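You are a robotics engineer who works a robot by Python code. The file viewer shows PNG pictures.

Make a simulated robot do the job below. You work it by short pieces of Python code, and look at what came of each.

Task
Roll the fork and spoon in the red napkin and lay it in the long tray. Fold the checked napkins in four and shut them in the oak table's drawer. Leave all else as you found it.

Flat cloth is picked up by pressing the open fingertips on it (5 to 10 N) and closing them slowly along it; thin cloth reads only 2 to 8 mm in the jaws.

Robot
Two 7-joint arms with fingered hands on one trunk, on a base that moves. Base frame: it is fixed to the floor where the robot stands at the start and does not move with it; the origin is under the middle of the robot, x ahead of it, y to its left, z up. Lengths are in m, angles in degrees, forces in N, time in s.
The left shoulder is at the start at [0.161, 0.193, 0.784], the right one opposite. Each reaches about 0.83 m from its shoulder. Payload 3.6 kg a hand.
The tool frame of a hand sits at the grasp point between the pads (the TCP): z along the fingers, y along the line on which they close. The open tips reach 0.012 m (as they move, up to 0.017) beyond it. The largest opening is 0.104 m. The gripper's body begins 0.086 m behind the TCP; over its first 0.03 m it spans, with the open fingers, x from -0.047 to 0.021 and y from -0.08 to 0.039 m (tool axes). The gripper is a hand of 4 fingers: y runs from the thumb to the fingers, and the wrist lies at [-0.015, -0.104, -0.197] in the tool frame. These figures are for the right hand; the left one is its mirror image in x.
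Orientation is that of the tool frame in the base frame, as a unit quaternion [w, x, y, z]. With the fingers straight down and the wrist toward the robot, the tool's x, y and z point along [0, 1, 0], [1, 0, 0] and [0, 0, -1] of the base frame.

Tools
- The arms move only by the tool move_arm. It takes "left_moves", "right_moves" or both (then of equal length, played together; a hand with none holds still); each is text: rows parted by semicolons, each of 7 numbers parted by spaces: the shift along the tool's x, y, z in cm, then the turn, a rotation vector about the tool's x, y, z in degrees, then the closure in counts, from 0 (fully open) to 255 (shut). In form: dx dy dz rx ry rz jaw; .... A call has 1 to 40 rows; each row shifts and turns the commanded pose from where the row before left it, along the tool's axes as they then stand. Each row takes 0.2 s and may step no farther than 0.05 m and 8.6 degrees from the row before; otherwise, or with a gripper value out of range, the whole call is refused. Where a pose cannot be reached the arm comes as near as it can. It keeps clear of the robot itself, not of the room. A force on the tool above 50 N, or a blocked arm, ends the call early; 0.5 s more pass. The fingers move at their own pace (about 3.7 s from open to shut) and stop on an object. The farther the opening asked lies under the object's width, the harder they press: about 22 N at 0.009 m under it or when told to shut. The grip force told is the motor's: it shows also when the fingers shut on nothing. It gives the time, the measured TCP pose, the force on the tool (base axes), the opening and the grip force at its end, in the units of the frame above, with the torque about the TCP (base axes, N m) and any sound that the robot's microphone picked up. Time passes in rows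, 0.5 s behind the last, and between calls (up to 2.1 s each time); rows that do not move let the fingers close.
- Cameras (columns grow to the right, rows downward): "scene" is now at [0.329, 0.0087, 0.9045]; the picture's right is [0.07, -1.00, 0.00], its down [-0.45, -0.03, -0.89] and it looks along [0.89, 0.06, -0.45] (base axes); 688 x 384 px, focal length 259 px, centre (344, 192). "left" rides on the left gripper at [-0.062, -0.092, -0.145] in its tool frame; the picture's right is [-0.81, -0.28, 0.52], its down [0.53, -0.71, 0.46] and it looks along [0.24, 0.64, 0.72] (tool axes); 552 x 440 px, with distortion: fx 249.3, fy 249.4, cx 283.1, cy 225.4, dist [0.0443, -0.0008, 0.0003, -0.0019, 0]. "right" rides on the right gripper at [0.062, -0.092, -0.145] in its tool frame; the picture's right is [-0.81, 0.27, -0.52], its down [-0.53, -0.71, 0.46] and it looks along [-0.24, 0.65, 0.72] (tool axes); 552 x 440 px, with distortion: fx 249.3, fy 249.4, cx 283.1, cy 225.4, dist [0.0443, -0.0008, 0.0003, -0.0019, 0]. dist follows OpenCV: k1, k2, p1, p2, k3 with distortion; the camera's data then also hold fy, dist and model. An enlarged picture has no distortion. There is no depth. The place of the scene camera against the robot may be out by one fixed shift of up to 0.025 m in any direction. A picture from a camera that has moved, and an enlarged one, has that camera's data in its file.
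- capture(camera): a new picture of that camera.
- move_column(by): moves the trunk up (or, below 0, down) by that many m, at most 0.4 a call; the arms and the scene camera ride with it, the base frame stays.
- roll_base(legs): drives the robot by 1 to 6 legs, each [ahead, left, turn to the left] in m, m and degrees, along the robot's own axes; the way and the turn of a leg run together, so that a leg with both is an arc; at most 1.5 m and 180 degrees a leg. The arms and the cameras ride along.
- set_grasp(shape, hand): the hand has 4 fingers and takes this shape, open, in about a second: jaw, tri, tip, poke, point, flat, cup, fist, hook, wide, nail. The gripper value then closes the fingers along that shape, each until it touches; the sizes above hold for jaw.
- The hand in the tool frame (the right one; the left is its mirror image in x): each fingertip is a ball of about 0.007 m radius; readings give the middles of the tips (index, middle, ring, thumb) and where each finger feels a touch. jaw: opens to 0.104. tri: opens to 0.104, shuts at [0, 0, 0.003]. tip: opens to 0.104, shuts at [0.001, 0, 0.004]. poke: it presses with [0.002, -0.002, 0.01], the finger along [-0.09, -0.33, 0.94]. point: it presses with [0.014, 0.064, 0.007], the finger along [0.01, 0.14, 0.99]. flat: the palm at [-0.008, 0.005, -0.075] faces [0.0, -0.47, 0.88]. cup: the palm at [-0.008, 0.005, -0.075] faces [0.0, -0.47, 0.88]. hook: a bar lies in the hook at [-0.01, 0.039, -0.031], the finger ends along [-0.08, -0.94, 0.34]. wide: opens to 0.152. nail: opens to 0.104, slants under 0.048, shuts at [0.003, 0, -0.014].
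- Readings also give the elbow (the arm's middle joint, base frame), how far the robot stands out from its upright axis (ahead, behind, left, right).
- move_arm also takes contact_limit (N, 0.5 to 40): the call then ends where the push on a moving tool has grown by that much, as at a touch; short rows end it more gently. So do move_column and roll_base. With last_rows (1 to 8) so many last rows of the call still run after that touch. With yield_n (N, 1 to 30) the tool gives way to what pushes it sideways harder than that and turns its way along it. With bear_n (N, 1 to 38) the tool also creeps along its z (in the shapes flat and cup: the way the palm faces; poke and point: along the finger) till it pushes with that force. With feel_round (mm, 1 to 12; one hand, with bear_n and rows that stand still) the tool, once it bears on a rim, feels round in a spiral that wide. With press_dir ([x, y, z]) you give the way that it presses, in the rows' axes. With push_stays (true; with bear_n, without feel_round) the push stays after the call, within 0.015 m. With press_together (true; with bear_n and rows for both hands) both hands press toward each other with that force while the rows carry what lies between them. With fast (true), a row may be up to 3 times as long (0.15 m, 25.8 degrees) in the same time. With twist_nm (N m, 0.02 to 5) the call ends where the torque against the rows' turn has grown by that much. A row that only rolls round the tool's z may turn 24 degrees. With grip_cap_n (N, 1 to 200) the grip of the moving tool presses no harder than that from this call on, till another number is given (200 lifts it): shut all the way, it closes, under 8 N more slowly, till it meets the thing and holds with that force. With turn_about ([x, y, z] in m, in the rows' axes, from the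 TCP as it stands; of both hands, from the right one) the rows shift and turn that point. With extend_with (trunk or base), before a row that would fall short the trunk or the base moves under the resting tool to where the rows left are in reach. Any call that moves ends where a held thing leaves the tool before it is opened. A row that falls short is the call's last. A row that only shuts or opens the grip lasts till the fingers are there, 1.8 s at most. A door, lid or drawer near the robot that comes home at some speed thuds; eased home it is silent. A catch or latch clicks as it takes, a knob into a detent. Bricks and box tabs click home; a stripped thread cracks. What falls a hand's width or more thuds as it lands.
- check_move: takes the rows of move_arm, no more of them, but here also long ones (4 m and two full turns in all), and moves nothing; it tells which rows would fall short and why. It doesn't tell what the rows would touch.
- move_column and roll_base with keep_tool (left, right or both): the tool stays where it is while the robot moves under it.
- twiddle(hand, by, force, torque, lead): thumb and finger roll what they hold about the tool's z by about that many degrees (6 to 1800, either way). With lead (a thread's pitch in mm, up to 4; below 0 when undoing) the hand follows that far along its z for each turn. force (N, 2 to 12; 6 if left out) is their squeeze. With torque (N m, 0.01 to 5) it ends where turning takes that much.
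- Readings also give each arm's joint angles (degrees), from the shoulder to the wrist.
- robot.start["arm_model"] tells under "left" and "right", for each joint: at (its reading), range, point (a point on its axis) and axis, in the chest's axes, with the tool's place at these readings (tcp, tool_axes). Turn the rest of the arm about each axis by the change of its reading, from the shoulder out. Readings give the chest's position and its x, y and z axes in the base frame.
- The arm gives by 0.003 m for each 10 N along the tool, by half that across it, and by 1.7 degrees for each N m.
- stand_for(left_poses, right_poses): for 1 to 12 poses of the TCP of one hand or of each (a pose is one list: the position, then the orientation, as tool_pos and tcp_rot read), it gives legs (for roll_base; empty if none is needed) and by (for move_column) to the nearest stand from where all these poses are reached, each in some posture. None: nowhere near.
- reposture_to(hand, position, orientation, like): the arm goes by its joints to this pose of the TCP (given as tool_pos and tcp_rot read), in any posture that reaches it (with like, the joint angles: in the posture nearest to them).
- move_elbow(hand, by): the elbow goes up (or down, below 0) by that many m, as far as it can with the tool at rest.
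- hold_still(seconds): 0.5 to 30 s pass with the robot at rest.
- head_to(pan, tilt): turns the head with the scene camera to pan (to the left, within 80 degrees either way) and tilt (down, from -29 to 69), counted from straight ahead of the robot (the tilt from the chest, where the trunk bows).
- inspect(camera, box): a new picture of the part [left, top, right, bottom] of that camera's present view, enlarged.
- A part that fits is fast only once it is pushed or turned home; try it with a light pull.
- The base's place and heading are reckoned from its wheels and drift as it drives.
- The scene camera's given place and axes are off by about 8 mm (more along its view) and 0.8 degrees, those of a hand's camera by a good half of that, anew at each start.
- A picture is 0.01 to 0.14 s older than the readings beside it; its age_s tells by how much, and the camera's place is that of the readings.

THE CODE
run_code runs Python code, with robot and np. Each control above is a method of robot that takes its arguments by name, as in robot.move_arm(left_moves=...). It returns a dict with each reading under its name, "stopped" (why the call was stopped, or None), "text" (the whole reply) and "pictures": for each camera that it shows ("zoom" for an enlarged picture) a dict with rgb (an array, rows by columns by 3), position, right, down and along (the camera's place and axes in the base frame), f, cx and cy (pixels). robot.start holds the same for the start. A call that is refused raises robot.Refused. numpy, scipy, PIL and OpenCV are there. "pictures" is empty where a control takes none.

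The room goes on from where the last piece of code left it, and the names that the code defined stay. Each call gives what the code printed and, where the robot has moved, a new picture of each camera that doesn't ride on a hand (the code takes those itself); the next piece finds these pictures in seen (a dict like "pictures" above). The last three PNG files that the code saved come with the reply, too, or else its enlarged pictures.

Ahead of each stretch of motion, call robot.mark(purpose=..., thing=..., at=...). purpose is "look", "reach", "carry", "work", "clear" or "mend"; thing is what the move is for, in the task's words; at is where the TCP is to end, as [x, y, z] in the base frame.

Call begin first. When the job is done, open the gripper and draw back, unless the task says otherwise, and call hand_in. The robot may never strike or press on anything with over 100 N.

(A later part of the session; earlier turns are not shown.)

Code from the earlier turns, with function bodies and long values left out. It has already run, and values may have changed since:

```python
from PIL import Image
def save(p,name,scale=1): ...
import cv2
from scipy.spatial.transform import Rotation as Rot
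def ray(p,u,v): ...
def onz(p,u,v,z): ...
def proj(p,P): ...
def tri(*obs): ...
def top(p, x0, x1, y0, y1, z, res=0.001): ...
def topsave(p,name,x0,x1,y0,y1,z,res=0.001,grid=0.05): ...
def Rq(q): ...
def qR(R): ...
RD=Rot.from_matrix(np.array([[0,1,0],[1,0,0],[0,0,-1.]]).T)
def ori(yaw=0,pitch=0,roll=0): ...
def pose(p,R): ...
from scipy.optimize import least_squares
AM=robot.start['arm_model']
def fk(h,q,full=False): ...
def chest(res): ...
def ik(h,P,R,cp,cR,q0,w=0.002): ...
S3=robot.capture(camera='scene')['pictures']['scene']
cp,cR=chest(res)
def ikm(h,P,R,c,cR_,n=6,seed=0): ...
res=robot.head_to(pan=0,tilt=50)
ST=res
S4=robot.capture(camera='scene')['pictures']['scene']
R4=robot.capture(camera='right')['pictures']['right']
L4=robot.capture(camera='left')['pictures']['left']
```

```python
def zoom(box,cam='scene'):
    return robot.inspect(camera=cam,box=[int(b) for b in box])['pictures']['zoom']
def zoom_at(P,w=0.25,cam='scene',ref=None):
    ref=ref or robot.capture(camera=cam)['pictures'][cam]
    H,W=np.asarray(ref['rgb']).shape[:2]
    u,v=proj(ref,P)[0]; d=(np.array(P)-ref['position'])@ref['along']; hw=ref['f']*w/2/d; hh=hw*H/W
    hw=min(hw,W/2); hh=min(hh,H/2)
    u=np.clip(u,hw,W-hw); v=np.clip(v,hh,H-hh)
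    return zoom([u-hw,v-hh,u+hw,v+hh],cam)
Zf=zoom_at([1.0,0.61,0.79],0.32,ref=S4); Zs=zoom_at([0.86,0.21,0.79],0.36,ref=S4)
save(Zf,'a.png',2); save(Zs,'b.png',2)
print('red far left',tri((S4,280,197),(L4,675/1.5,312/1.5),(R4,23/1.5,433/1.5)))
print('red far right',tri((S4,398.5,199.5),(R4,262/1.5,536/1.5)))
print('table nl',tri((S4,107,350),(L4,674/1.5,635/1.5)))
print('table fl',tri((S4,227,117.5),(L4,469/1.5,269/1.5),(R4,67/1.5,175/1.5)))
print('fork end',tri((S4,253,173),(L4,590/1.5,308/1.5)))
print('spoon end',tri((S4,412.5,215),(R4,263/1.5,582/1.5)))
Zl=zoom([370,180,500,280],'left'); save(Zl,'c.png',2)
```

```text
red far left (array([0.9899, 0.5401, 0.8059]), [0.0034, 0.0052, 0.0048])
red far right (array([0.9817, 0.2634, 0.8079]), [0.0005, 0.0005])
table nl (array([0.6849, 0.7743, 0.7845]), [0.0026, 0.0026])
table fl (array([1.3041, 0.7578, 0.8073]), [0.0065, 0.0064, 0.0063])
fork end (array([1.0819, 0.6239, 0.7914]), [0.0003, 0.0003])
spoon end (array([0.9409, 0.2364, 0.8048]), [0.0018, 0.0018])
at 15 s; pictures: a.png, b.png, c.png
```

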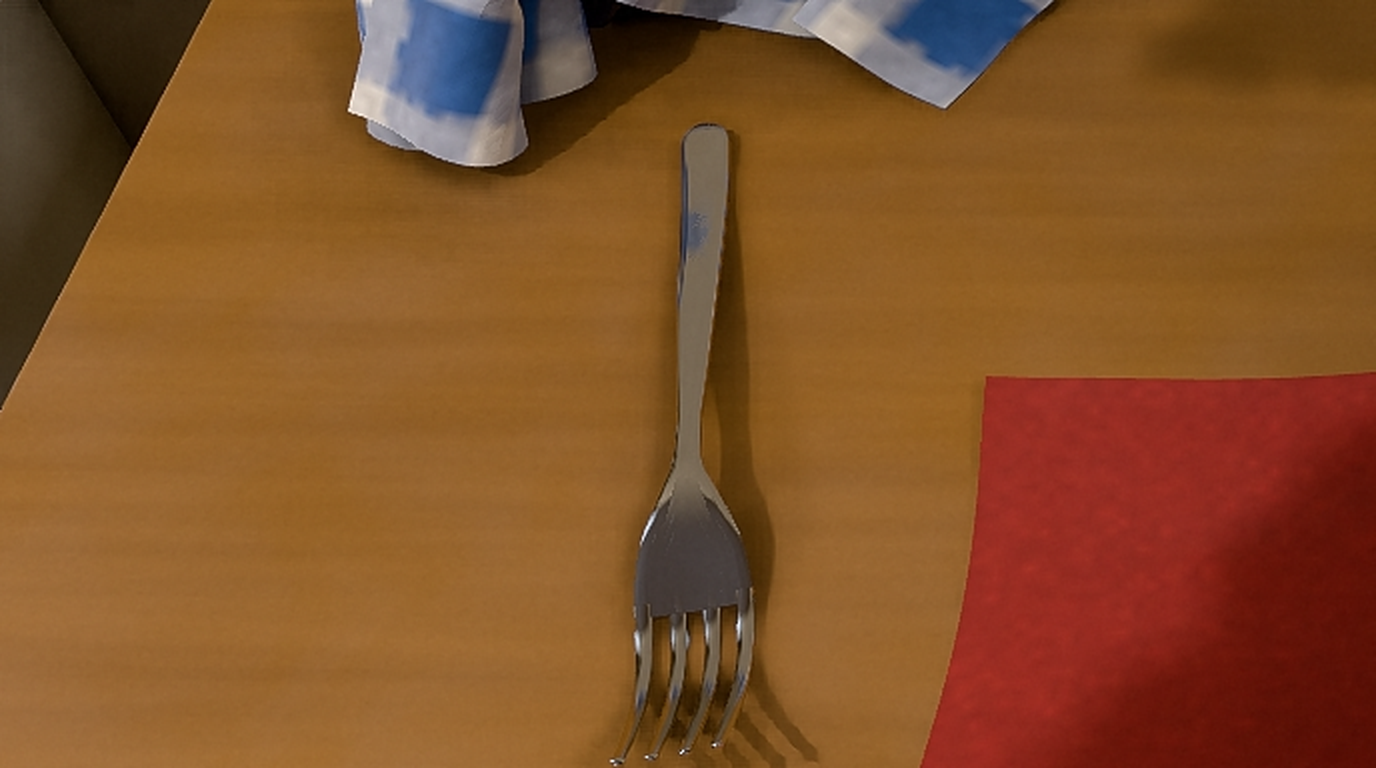

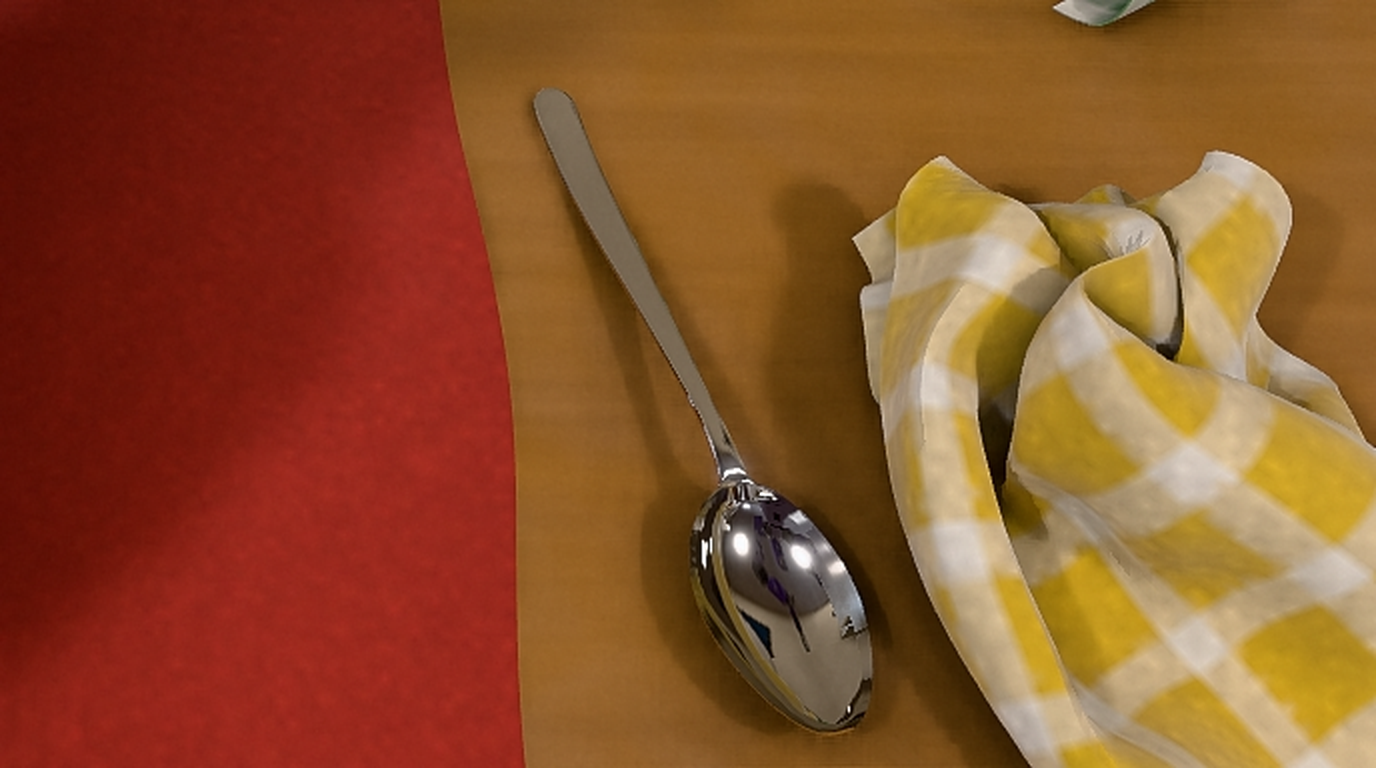

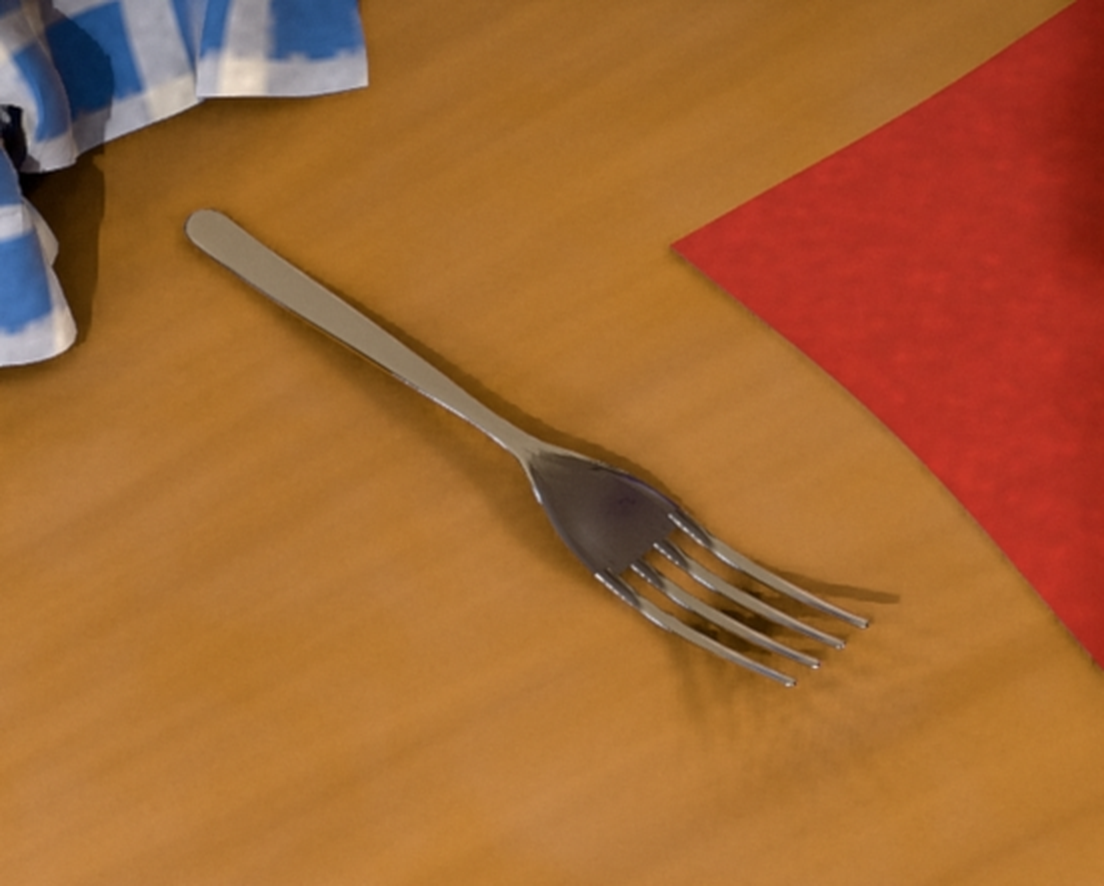

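```python
from scipy.interpolate import PchipInterpolator
from scipy.spatial.transform import Slerp
for n,a,b in [('end',(706,126),(190,217)),('neck',(688,455),(525,447)),('t1',(617,762),(793,684)),('t4',(718,745),(868,623))]:
    print(n,tri((Zf,a[0]/2,a[1]/2),(Zl,b[0]/2,b[1]/2)),onz(Zf,a[0]/2,a[1]/2,0.795))
for n,a in [('end',(550,90)),('mid',(655,310)),('neck',(722,450)),('tip',(835,730))]:
    print(n,onz(Zs,a[0]/2,a[1]/2,0.795),onz(Zs,a[0]/2,a[1]/2,0.805))
JAW={'left':0,'right':0}
def cur(h): return np.array(ST[h+'_tool_pos'],float),Rq(ST[h+'_tcp_rot'])
def jw(w): return int(round(np.clip(255*(1-w/0.1037),0,255)))
def plan(L=None,R=None,v=0.04,w=7.5,ns=None,smooth=True,start=None):
    W={h:x for h,x in (('left',L),('right',R)) if x is not None}
    K=len(next(iter(W.values()))); full={}
    for h,x in W.items():
        p,r=cur(h) if start is None or h not in start else start[h]
        seq=[(p,r,JAW[h])]
        for a in x:
            seq.append((seq[-1][0] if a[0] is None else np.array(a[0],float),seq[-1][1] if a[1] is None else a[1],seq[-1][2] if len(a)<3 or a[2] is None else a[2]))
        full[h]=seq
    N=[]
    for k in range(K):
        n=1
        for h,s in full.items():
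            n=max(n,int(np.ceil(np.linalg.norm(s[k+1][0]-s[k][0])/v-1e-6)),int(np.ceil(np.degrees((s[k][1].inv()*s[k+1][1]).magnitude())/w-1e-6)))
        if ns is not None and ns[k]: n=max(n,ns[k])
        N.append(n)
    while True:
        T=np.concatenate([[0],np.cumsum(N)]); t=np.arange(T[-1]+1); out={}; bad=None
        for h,s in full.items():
            PP=np.array([a[0] for a in s])
            P=PchipInterpolator(T,PP)(t) if smooth and K>1 else np.stack([np.interp(t,T,PP[:,i]) for i in range(3)],1)
            RR=Slerp(T,Rot.concatenate([a[1] for a in s]))(t); J=np.interp(t,T,[a[2] for a in s])
            st=np.linalg.norm(np.diff(P,axis=0),axis=1)
            if st.max()>0.049: bad=int(np.searchsorted(T,st.argmax(),side='right')-1)
            rows=[]
            for i in range(1,len(t)):
                d=RR[i-1].inv().apply(P[i]-P[i-1])*100; r=np.degrees((RR[i-1].inv()*RR[i]).as_rotvec())
                rows.append('%.3f %.3f %.3f %.3f %.3f %.3f %d'%(*d,*r,round(J[i])))
            out[h+'_moves']='; '.join(rows)
        if bad is None: break
        N[bad]+=1
    return out,{h:s[-1] for h,s in full.items()},int(T[-1])
def show(res,hs=('left','right')):
    print('t',res['clock'],'stopped:',res['stopped'])
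    for h in hs:
        R_=Rq(res[h+'_tcp_rot']); e=(R_*RD.inv()).as_euler('ZYX',degrees=True)
        print(h,res[h+'_tool_pos'],'ypr',np.round([e[0],-e[1],e[2]],1),'F',res[h+'_force'],'w',res[h+'_gripper_width'],'g',res[h+'_finger_force'],'q',np.round(res[h+'_joint angles']).astype(int).tolist())
    known=('clock','trunk','robot x','stands','chest','head')
    for ln in res['text'].split('\n'):
        k=ln.split(':')[0]
        if not(ln.startswith(known) or any(k.endswith(s) for s in ('tool_pos','tcp_rot','_force','moment','width','shape','fingertips','angles','elbow'))): print('  >',ln)
def chk(L=None,R=None,**k):
    m,_,n=plan(L,R,**k); r=robot.check_move(**m); print(n,'rows;',r['text']); return r
def go(L=None,R=None,v=0.04,w=7.5,ns=None,smooth=True,quiet=False,**kw):
    global ST
    m,end,n=plan(L,R,v,w,ns,smooth)
    r=robot.move_arm(**m,**kw); ST=r
    for h,e in end.items(): JAW[h]=e[2]
    if not quiet: show(r,list(end))
    return r
def tips(h,res=None):
    res=res or ST; return np.array(res[h+'_tool_pos'])+Rq(res[h+'_tcp_rot']).apply(np.array(res[h+'_fingertips']))
def cap(c): return robot.capture(camera=c)['pictures'][c]
chk(L=[([0.93,0.68,1.02],ori(-55),jw(0.07)),([0.995,0.608,0.88],ori(-80),jw(0.04))],R=[([0.90,0.22,1.02],ori(65),jw(0.07)),([0.865,0.213,0.88],ori(100),jw(0.04))])
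```

```text
end (array([1.0866, 0.6255, 0.7904]), [0.0013, 0.0013]) [1.0804 0.6233 0.795 ]
neck (array([0.9724, 0.6009, 0.8011]), [0.0002, 0.0002]) [0.9768 0.6037 0.795 ]
t1 (array([0.89  , 0.5938, 0.8082]), [0.0006, 0.0006]) [0.8972 0.5998 0.795 ]
t4 (array([0.8938, 0.574 , 0.809 ]), [0.0009, 0.0009]) [0.9013 0.5799 0.795 ]
end [0.9516 0.2328 0.795 ] [0.9446 0.2361 0.805 ]
mid [0.88   0.2169 0.795 ] [0.8745 0.2205 0.805 ]
neck [0.8401 0.2081 0.795 ] [0.8353 0.2118 0.805 ]
tip [0.7706 0.1975 0.795 ] [0.7674 0.2015 0.805 ]
14 rows; every row is in reach
left fingertips at the last pose, as now bent (base frame): [[0.999, 0.549, 0.877], [1.016, 0.551, 0.876], [1.032, 0.553, 0.88], [0.984, 0.666, 0.878]]
right fingertips at the last pose, as now bent (base frame): [[0.849, 0.269, 0.877], [0.866, 0.273, 0.876], [0.883, 0.276, 0.88], [0.876, 0.155, 0.878]]
at 15 s; pictures: scene
```

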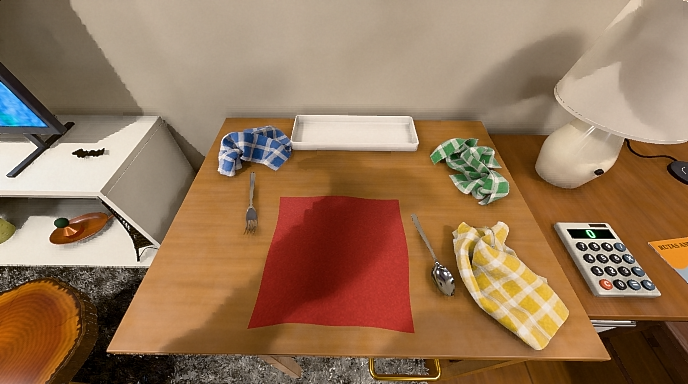

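```python
robot.mark(purpose='reach',thing='fork (left hand) and spoon (right hand)',at=[0.86,0.213,0.87])
r=go(L=[([0.93,0.68,1.02],ori(-55),jw(0.06)),([0.992,0.606,0.87],ori(-78),jw(0.036))],R=[([0.90,0.22,1.02],ori(70),jw(0.06)),([0.858,0.214,0.87],ori(100),jw(0.036))],ns=[0,7])
print(r['left_fingertips'],r['right_fingertips'])
S5=cap('scene');L5=cap('left');R5=cap('right'); P5=r
save(L5,'b.png',2); save(R5,'c.png',2)
```

```text
t 19.1 stopped: None
left [0.9914, 0.6052, 0.8703] ypr [-78.  -0.   0.] F [-0.1, -0.2, 0.5] w 0.0378 g 0.0 q [-61, 134, 62, 71, 141, -50, -78]
right [0.8589, 0.2137, 0.8693] ypr [100.2   0.1  -0.4] F [0.0, -0.1, 0.0] w 0.0382 g 0.1 q [72, 54, -52, 102, 99, -77, -65]
  > left joints allow a turn about the tool's z of: [30.0, -40.0]
  > right joints allow a turn about the tool's z of: [140.0, -140.0]
[[-0.0061, 0.0251, 0.0038], [0.012, 0.0245, 0.0041], [0.0269, 0.0262, 0.0002], [0.0006, -0.0259, 0.0031]] [[0.0049, 0.0254, 0.0043], [-0.0112, 0.0258, 0.0038], [-0.027, 0.0265, -0.0001], [0.0, -0.0255, 0.0032]]
at 19 s; pictures: scene, b.png, c.png
```

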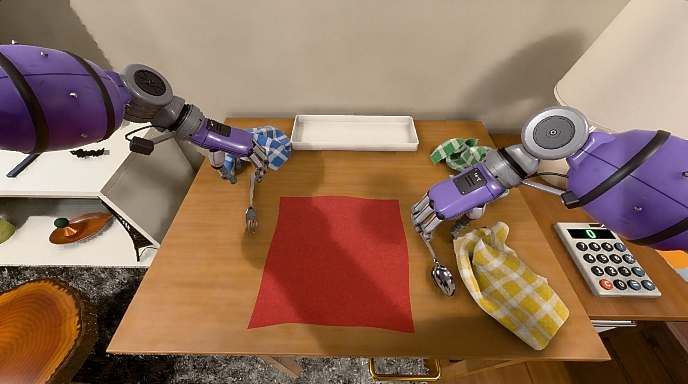

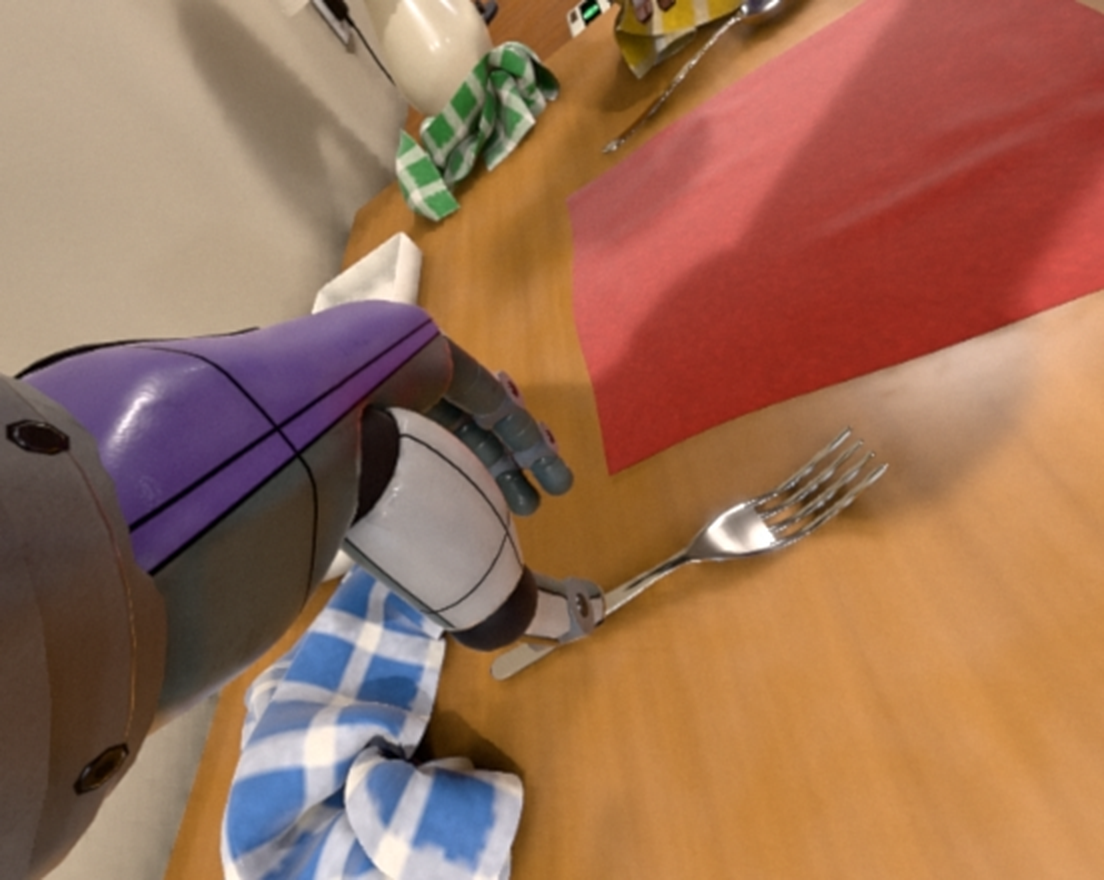

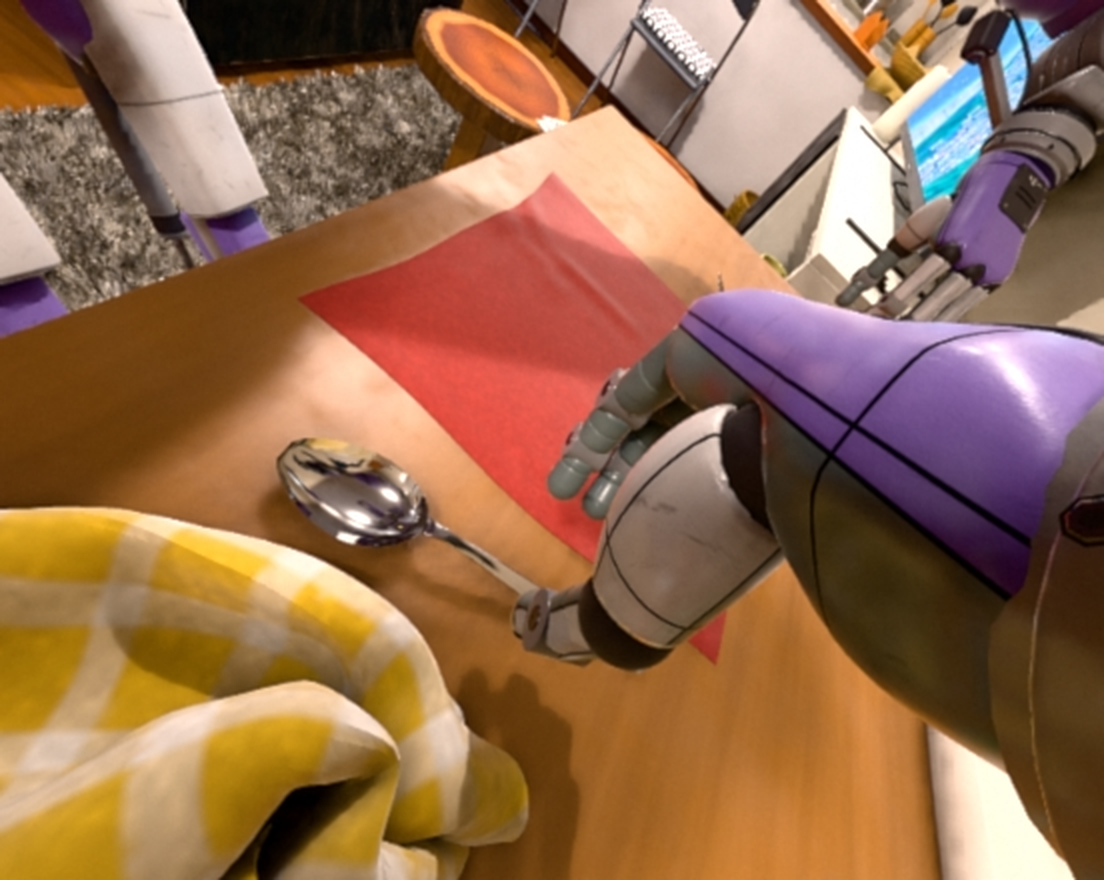

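```python
def mark_pts(p,Ps,scale=2,name=None,col=(0,255,0)):
    im=np.ascontiguousarray(np.asarray(Image.fromarray(np.asarray(p['rgb']).astype('uint8')).resize((int(p['rgb'].shape[1]*scale),int(p['rgb'].shape[0]*scale)),Image.LANCZOS)))
    im=im.copy()
    for u,v in proj(p,Ps):
        if abs(u)<5000 and abs(v)<5000: cv2.drawMarker(im,(int(round(u*scale)),int(round(v*scale))),col,cv2.MARKER_CROSS,12,1)
    if name: Image.fromarray(im).save(name)
    return im
Z5l=zoom_at(cur('left')[0],0.22,ref=S5); Z5r=zoom_at(cur('right')[0],0.22,ref=S5)
mark_pts(Z5l,tips('left'),2,'a.png'); mark_pts(Z5r,tips('right'),2,'b.png')
Z5hl=zoom([220,190,360,330],'left'); Z5hr=zoom([220,190,360,330],'right')
Image.fromarray(np.hstack([mark_pts(Z5hl,tips('left'),1.5),mark_pts(Z5hr,tips('right'),1.5)])).save('c.png')
print(Z5hl['rgb'].shape,Z5l['rgb'].shape,Z5r['rgb'].shape)
print(proj(Z5l,tips('left'))*2,proj(Z5r,tips('right'))*2,proj(Z5hl,tips('left'))*1.5,proj(Z5hr,tips('right'))*1.5)
```

```text
(443, 552, 3) (384, 688, 3) (384, 688, 3)
[[860.5742 409.3615]
 [858.4941 332.2127]
 [863.7295 251.3538]
 [533.898  424.6575]] [[550.6373 452.899 ]
 [511.7996 366.3608]
 [478.2175 273.8628]
 [836.3064 375.5892]] [[378.2592 260.0536]
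 [293.5401 318.657 ]
 [209.0903 346.3853]
 [437.4173 562.5409]] [[393.6395 257.8411]
 [472.8351 303.7826]
 [560.4016 338.7872]
 [328.1934 552.7953]]
at 19 s; pictures: a.png, b.png, c.png
```

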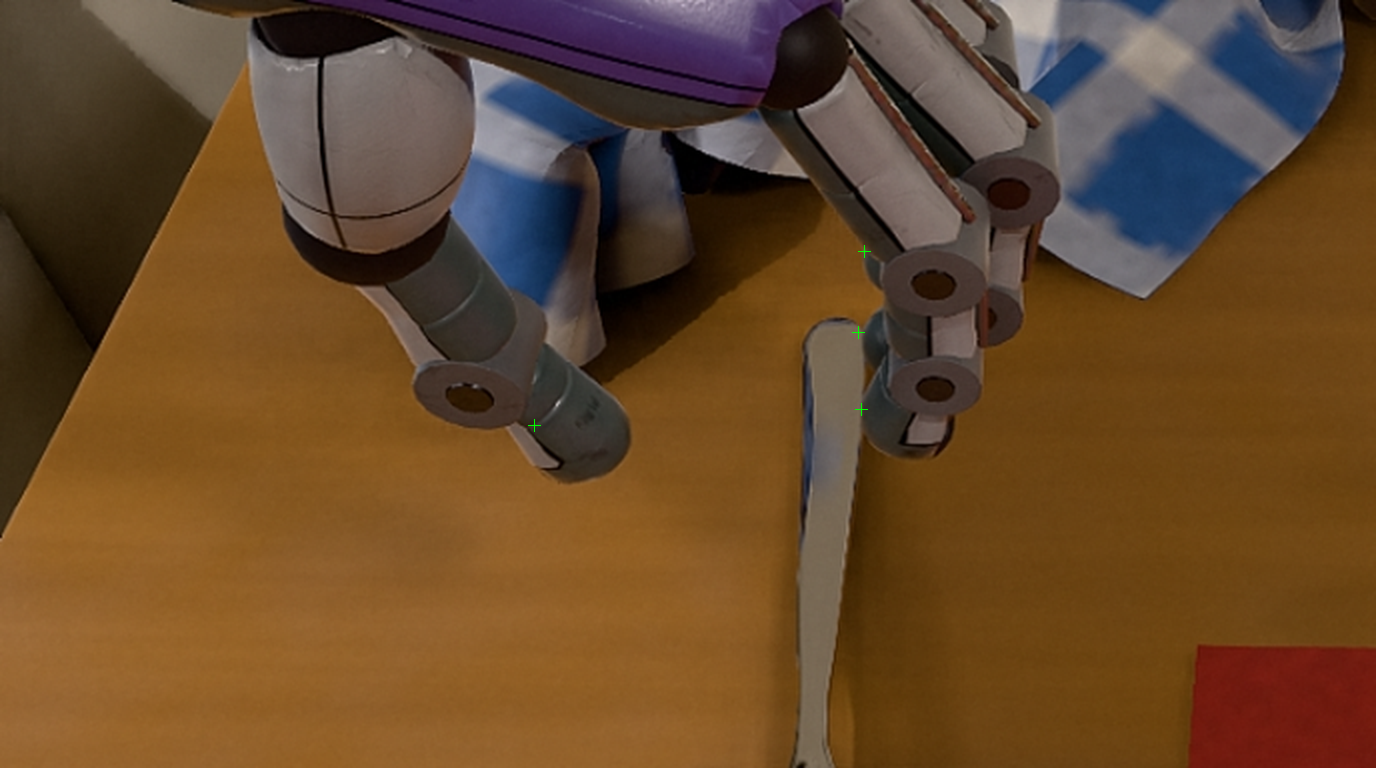

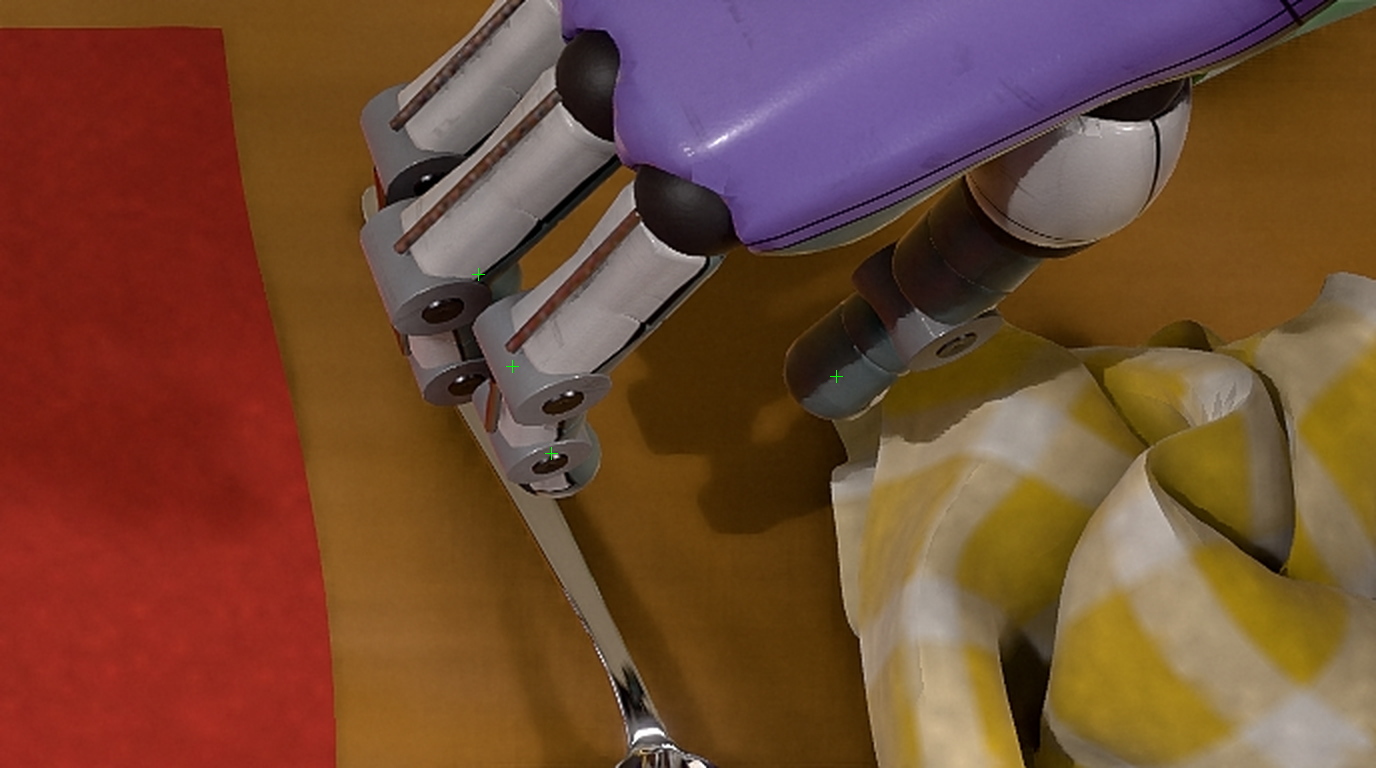

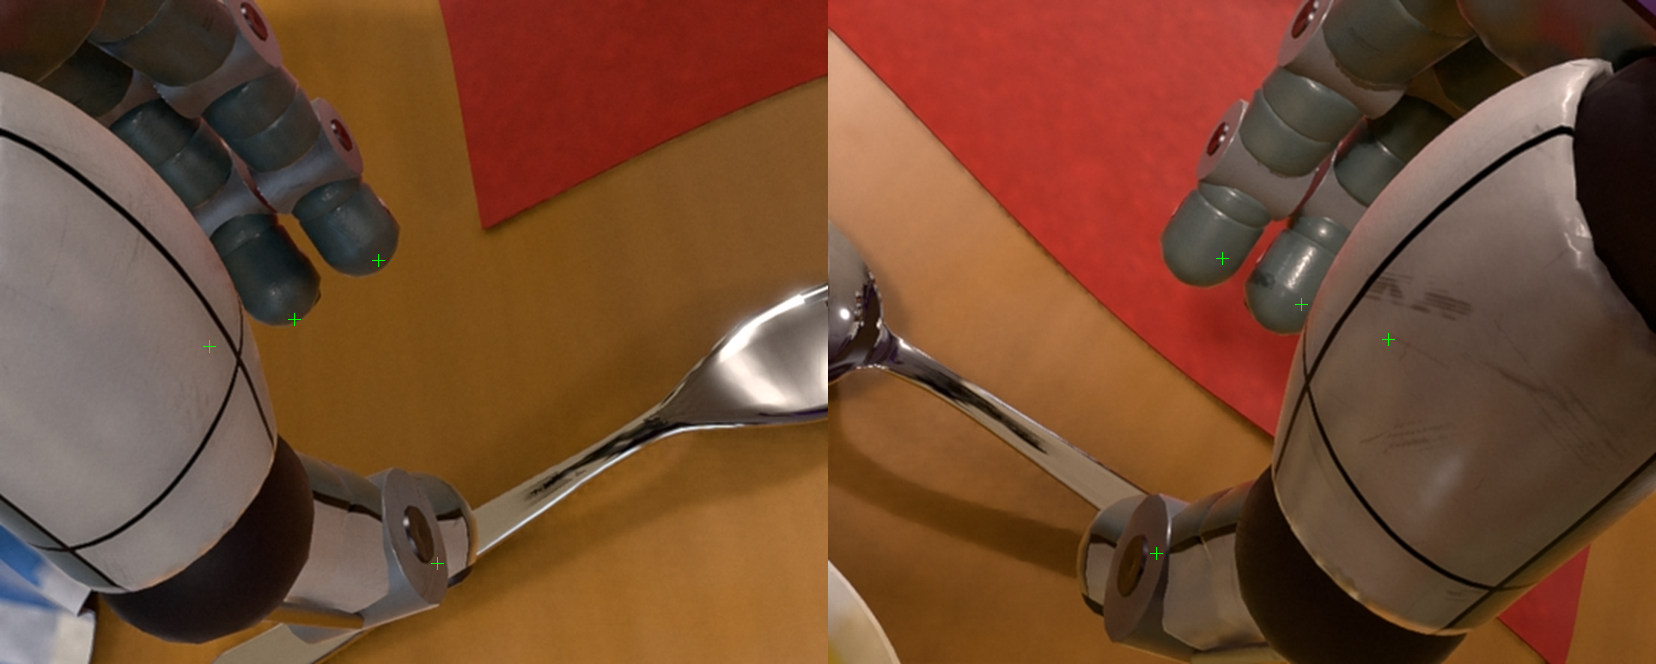

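```python
CAL={c:np.zeros(6) for c in ('scene','left','right')}
def corr(p,x):
    M=np.stack([p['right'],p['down'],p['along']],1); M2=M@Rot.from_rotvec(x[:3]).as_matrix()
    q=dict(p); q['position']=np.array(p['position'])+M@x[3:6]; q['right'],q['down'],q['along']=M2[:,0],M2[:,1],M2[:,2]; return q
def O(p,c,u,v,s=1): return (p,c,u/s,v/s)
tl,tr=tips('left'),tips('right')
FIX=[(tl[0],O(Z5l,'scene',908,412,2)),(tl[3],O(Z5l,'scene',582,434,2)),(tr[0],O(Z5r,'scene',556,453,2)),(tr[3],O(Z5r,'scene',832,372,2)),
(tl[0],O(Z5hl,'left',355,232,1.5)),(tl[1],O(Z5hl,'left',277,282,1.5)),(tl[3],O(Z5hl,'left',420,532,1.5)),
(tr[0],O(Z5hr,'right',378,243,1.5)),(tr[1],O(Z5hr,'right',460,291,1.5)),(tr[3],O(Z5hr,'right',307,560,1.5))]
PTS={'rfl':[O(Zf,'scene',986,377,2),O(Zl,'left',672,247,2),O(L5,'left',611,475,2),O(Z5hl,'left',484,230,1.5),O(R4,'right',23,433,1.5),O(Z5l,'scene',1198,646,2)],
'rfr':[O(Z5r,'scene',222,28,2),O(R4,'right',262,536,1.5),O(L5,'left',567,203,2),O(R5,'right',716,663,2)],
'rnr':[O(S4,'scene',415,333),O(R5,'right',299,299,2)],'rnl':[O(S4,'scene',248,328.5),O(R5,'right',553,173,2)],
'tnl':[O(S4,'scene',107,350),O(L4,'left',674,635,1.5),O(R5,'right',611,106,2)],
'tfl':[O(S4,'scene',227,117.5),O(L4,'left',469,269,1.5),O(R4,'right',67,175,1.5)],
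'tfr':[O(S4,'scene',482,121),O(L5,'left',357,211,2)],
'fend':[O(Zf,'scene',706,126,2),O(Zl,'left',190,217,2),O(L5,'left',494,672,2)],
'ft1':[O(Zf,'scene',617,762,2),O(Zl,'left',793,684,2),O(L5,'left',886,466,2)],
'ft4':[O(Zf,'scene',718,745,2),O(Zl,'left',868,623,2),O(L5,'left',849,430,2)],
'send':[O(Zs,'scene',548,90,2),O(R4,'right',263,582,1.5),O(L5,'left',603,151,2)],
'bc':[O(Zf,'scene',947,108,2),O(Zl,'left',367,87,2),O(R4,'right',71,359,1.5)]}
ONT=['rfl','rfr','rnr','rnl','tnl','tfl','tfr']
def bundle(zt=None):
    names=list(PTS); cams=list(CAL)
    x0=np.concatenate([np.zeros(18),[0.79]]+[tri(*[(o[0],o[2],o[3]) for o in PTS[n]])[0] for n in names])
    def res1(P,o,x):
        q=corr(o[0],x[cams.index(o[1])*6:][:6]); d=np.linalg.norm(P-q['position'])
        e=(proj(q,P)[0]-np.array(o[2:4]))/q['f']*d
        return e/np.hypot(0.0007,0.8*d/q['f'])
    def f(x):
        out=[]
        for P,o in FIX: out.append(res1(P,o,x))
        for i,n in enumerate(names):
            P=x[19+3*i:22+3*i]
            for o in PTS[n]: out.append(res1(P,o,x))
            if n in ONT: out.append([(P[2]-x[18])/0.0015])
        out.append(x[:18]/np.array([.014]*3+[.015]*3+([.009]*3+[.005]*3)*2))
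        if zt: out.append([(x[18]-zt)/0.0005])
        return np.concatenate(out)
    s=least_squares(f,x0,loss='soft_l1'); x=s.x
    for i,c in enumerate(cams): CAL[c]=x[6*i:6*i+6]; print(c,np.degrees(x[6*i:6*i+3]),x[6*i+3:6*i+6])
    print('zt',x[18],'rms',np.sqrt(np.mean(s.fun**2)),np.abs(s.fun).max())
    return {n:x[19+3*i:22+3*i] for i,n in enumerate(names)}
B=bundle()
for n,P in B.items(): print(n,P)
def C(p,c='scene'): return corr(p,CAL[c])
print('fork neck',tri((C(Zf),344,227.5),(C(Zl,'left'),262.5,223.5),(C(L5,'left'),345,277)))
print('spoon neck',tri((C(Zs),367,241),(C(R5,'right'),213,263)))
print('spoon tip',tri((C(Zs),418,365),(C(R5,'right'),143,223)))
```

```text
scene [-0.3951  0.115  -0.0299] [-0.0051 -0.0046 -0.0098]
left [ 0.2138 -0.0522  0.1814] [ 0.0033  0.0052 -0.001 ]
right [ 0.1323 -0.0538  1.0665] [0.0032 0.0028 0.0065]
zt 0.8006003500953511 rms 0.5681292074660041 2.4004693341431675
rfl [0.9946 0.5439 0.801 ]
rfr [0.988  0.2636 0.7999]
rnr [0.7054 0.2744 0.8012]
rnl [0.7121 0.5536 0.8005]
tnl [0.6803 0.7733 0.7998]
tfl [1.3148 0.7623 0.8008]
tfr [ 1.301  -0.0399  0.8009]
fend [1.0736 0.6265 0.8029]
ft1 [0.8821 0.5968 0.8188]
ft4 [0.8863 0.5773 0.8185]
send [0.9457 0.2371 0.8033]
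bc [1.0823 0.5685 0.8005]
fork neck (array([0.9618, 0.6034, 0.8129]), [0.0013, 0.0004, 0.0011])
spoon neck (array([0.8204, 0.2149, 0.8147]), [0.0002, 0.0002])
spoon tip (array([0.7606, 0.2056, 0.8158]), [0.0003, 0.0003])
at 19 s; pictures: none, as the robot has not moved
```

```python
ZT=0.8006
robot.mark(purpose='reach',thing='fork (left hand) and spoon (right hand)',at=[0.842,0.219,0.815])
r=go(L=[([0.983,0.6077,0.84],ori(-78),jw(0.027)),([0.983,0.6077,0.8145],None,jw(0.025))],R=[([0.842,0.2188,0.84],ori(99.7),jw(0.027)),([0.842,0.2188,0.8155],None,jw(0.025))],ns=[2,3])
a=zoom([220,190,360,330],'left'); b=zoom([220,190,360,330],'right')
Image.fromarray(np.hstack([a['rgb'],b['rgb']])).save('a.png')
print(tips('left'),tips('right'))
```

```text
t 20.5 stopped: None
left [0.9831, 0.6083, 0.8151] ypr [-78.  -0.   0.] F [0.0, -0.1, 0.4] w 0.0248 g 0.0 q [-68, 136, 61, 67, 144, -46, -84]
right [0.8418, 0.2181, 0.8161] ypr [99.8 -0.3  0.3] F [0.0, -0.3, 0.2] w 0.0238 g 0.1 q [67, 54, -55, 101, 96, -71, -67]
  > left joints allow a turn about the tool's z of: [20.0, -50.0]
  > right joints allow a turn about the tool's z of: [140.0, -140.0]
[[0.9815 0.5893 0.8113]
 [0.9975 0.5911 0.8105]
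 [1.0141 0.5934 0.8145]
 [0.9787 0.6278 0.812 ]] [[0.8328 0.2364 0.812 ]
 [0.849  0.2381 0.812 ]
 [0.8652 0.242  0.8157]
 [0.8447 0.1988 0.8133]]
at 20 s; pictures: scene, a.png
```

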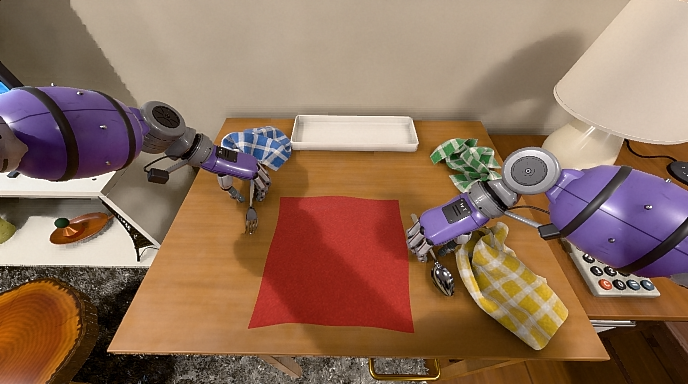

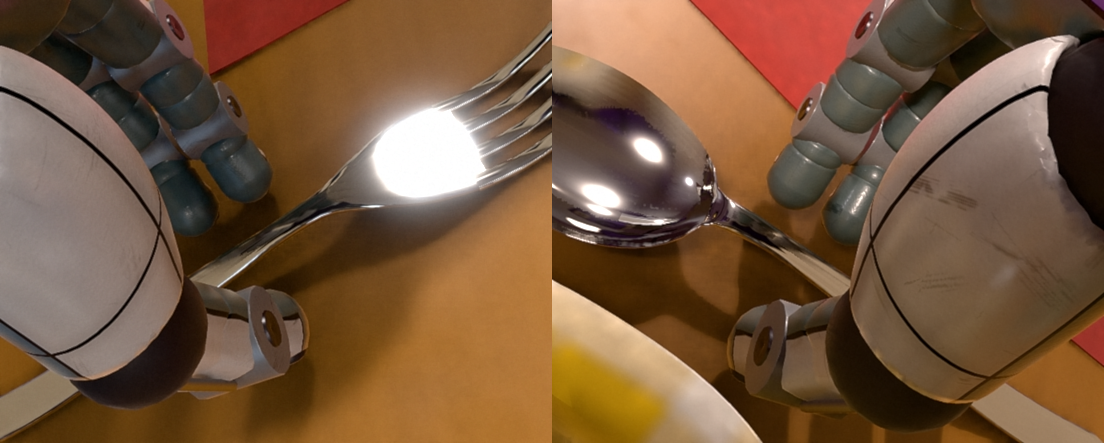

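```python
robot.mark(purpose='reach',thing='fork and spoon',at=[0.842,0.219,0.814])
r=go(L=[([0.983,0.6077,0.8135],None,jw(0.02)),(None,None,255),(None,None,255)],R=[([0.842,0.2188,0.8142],None,jw(0.02)),(None,None,255),(None,None,255)],grip_cap_n=10)
if min(r['left_gripper_width'],r['right_gripper_width'])>0.002:
    robot.mark(purpose='carry',thing='fork and spoon to the red napkin',at=[0.84,0.23,0.88])
    r=go(L=[([0.983,0.6077,0.83],None),([0.97,0.60,0.90],ori(-72))],R=[([0.842,0.2188,0.83],None),([0.84,0.23,0.88],ori(93))],ns=[2,3])
a=zoom([160,130,420,380],'left'); b=zoom([160,130,420,380],'right')
Image.fromarray(np.hstack([a['rgb'],b['rgb']])).save('a.png')
```

```text
t 22.8 stopped: None
left [0.9832, 0.6072, 0.814] ypr [-78.1   0.    0.1] F [0.3, -0.2, 2.5] w 0.0042 g 10.1 q [-68, 136, 61, 67, 145, -46, -84]
right [0.8416, 0.2192, 0.8141] ypr [99.8 -0.3  0.3] F [-0.1, -0.2, -0.1] w 0.0004 g 10.1 q [67, 54, -55, 101, 95, -71, -67]
  > left_mean force: [0.0, -0.17, 2.4]
  > left_touch: [[-0.0057, 0.0025, 0.004], [0.0106, 0.003, 0.006], [0.0304, 0.0016, 0.0079], [0.0005, -0.0053, 0.0051]]
  > right_mean force: [-0.06, -0.27, -0.04]
  > left joints allow a turn about the tool's z of: [20.0, -50.0]
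  > right joints allow a turn about the tool's z of: [190.0, -140.0]
at 23 s; pictures: scene, a.png
```

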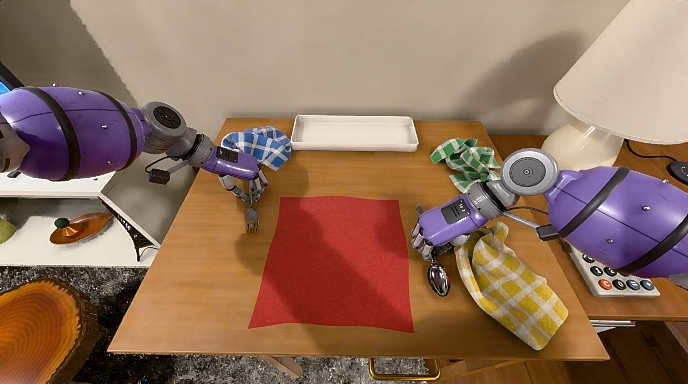

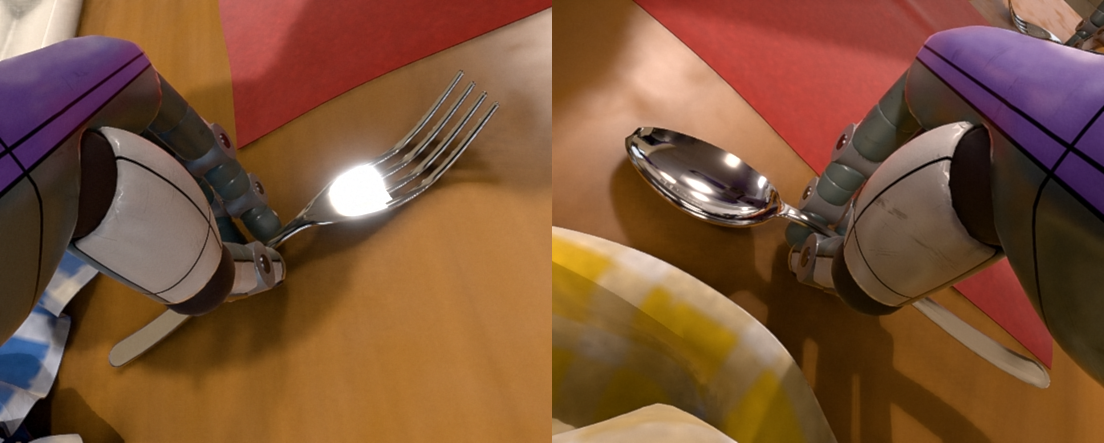

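```python
b=zoom([220,200,340,300],'right'); save(b,'a.png',2)
z=zoom_at([0.82,0.22,0.81],0.25); save(z,'b.png',2)
print(tips('right'), ST['right_fingertips'])
```

```text
[[0.835  0.2236 0.8105]
 [0.8516 0.2236 0.8105]
 [0.8675 0.2268 0.8143]
 [0.8426 0.216  0.8124]] [[0.0057, 0.0055, 0.0036], [-0.0106, 0.0027, 0.0035], [-0.0268, 0.0031, -0.0003], [-0.0005, -0.0033, 0.0017]]
at 23 s; pictures: a.png, b.png
```

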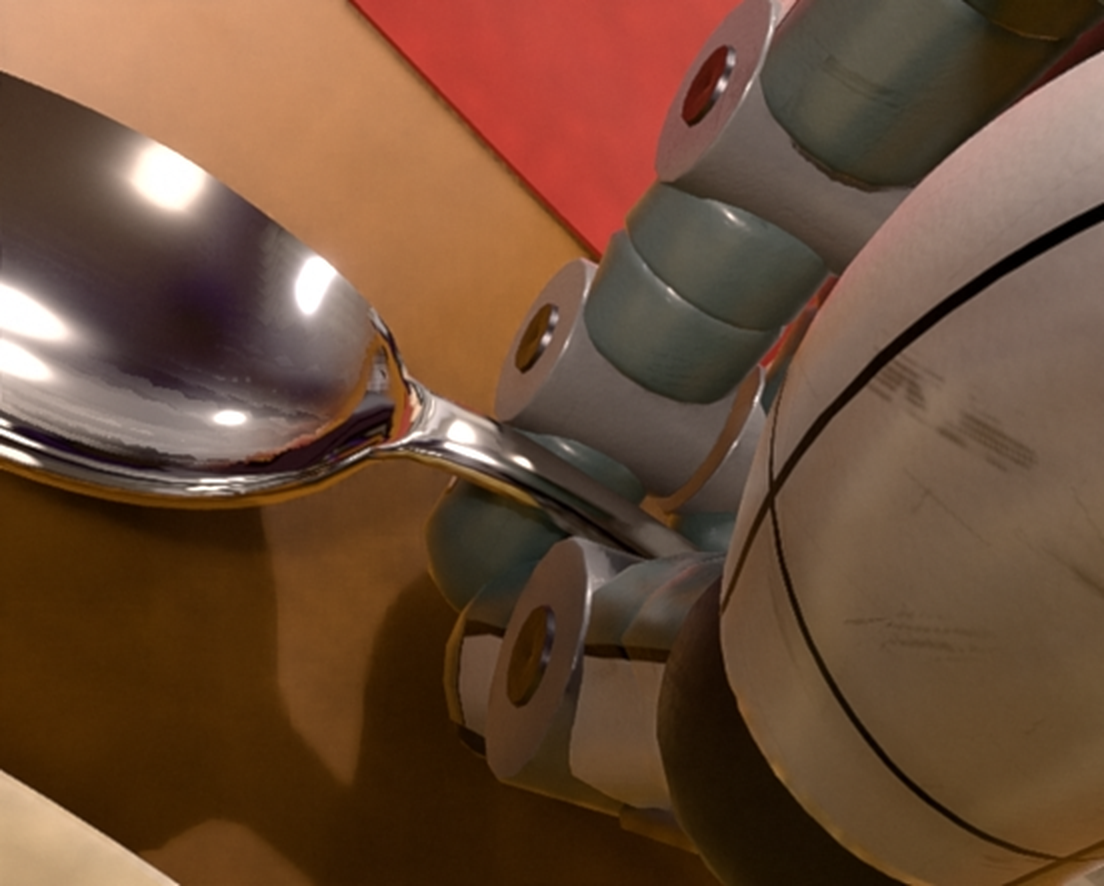

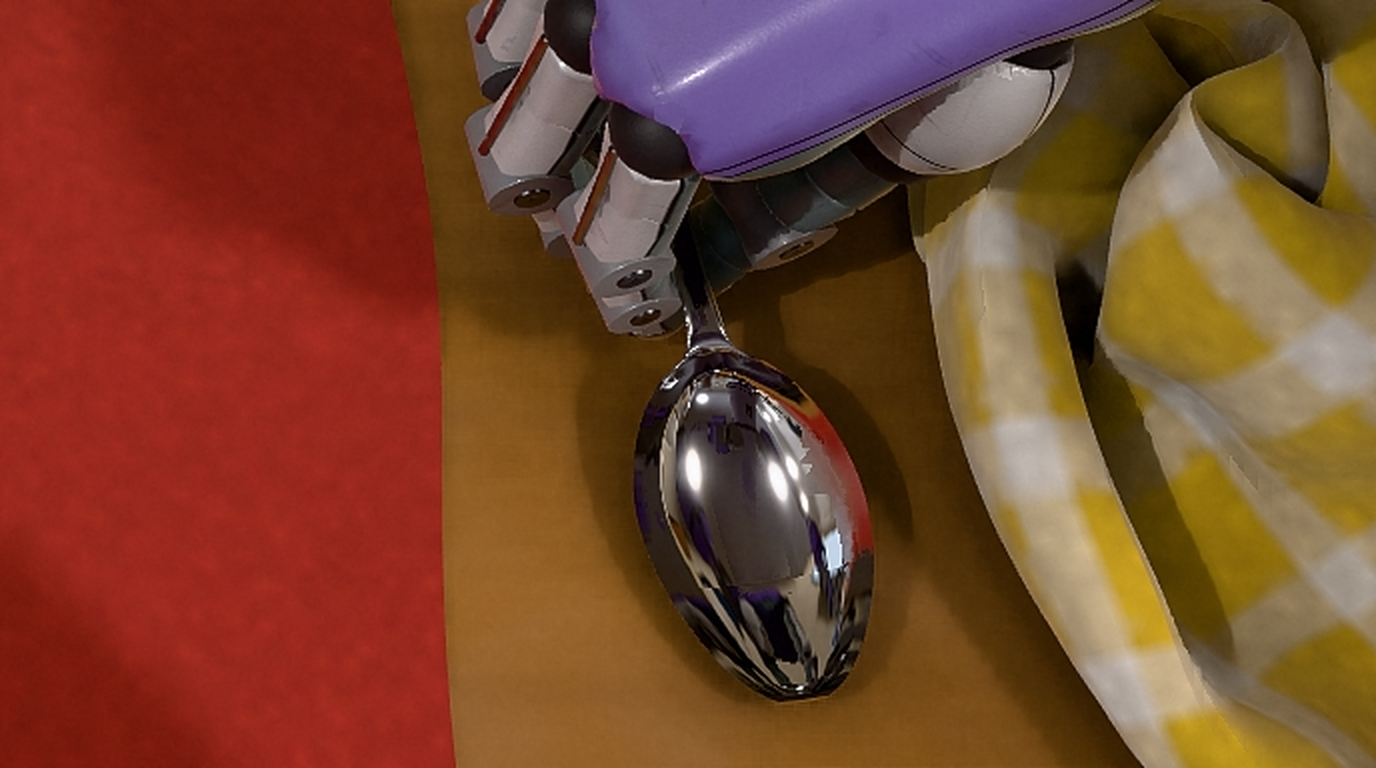

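```python
robot.mark(purpose='mend',thing='spoon',at=[0.846,0.22,0.817])
r=go(R=[(None,None,jw(0.018))],grip_cap_n=10)
r=go(R=[([0.846,0.2205,0.8172],None,jw(0.018)),(None,None,jw(0.018))])
b=zoom([220,200,340,300],'right'); save(b,'a.png',1.5)
z=zoom_at([0.82,0.22,0.81],0.25); save(z,'b.png',2)
print(tips('right'))
```

```text
t 23.8 stopped: None
right [0.8417, 0.2193, 0.8142] ypr [99.8 -0.3  0.3] F [-0.1, -0.2, 0.0] w 0.0167 g 0.2 q [67, 54, -55, 101, 95, -71, -67]
  > left_mean force: [0.48, -0.07, 2.63]
  > left_touch: [[-0.0064, 0.0035, 0.0039], [0.0113, 0.002, 0.0063], [0.0313, 0.0026, 0.0078], [0.0004, -0.0053, 0.0044]]
  > right_mean force: [-0.07, -0.25, -0.18]
  > right joints allow a turn about the tool's z of: [190.0, -140.0]
t 24.3 stopped: None
right [0.8458, 0.2206, 0.8174] ypr [99.8 -0.2  0.2] F [-0.3, -0.3, 0.0] w 0.0169 g 0.2 q [67, 53, -55, 100, 96, -71, -67]
  > left_touch: [[-0.0065, 0.0031, 0.0045], [0.0116, 0.0016, 0.0045], [0.0305, 0.0019, 0.0071], [-0.0004, -0.0041, 0.0042]]
  > right joints allow a turn about the tool's z of: [140.0, -140.0]
[[0.8367 0.2344 0.8125]
 [0.8536 0.2388 0.8132]
 [0.8697 0.2416 0.8176]
 [0.8482 0.2041 0.8143]]
at 24 s; pictures: scene, a.png, b.png
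```

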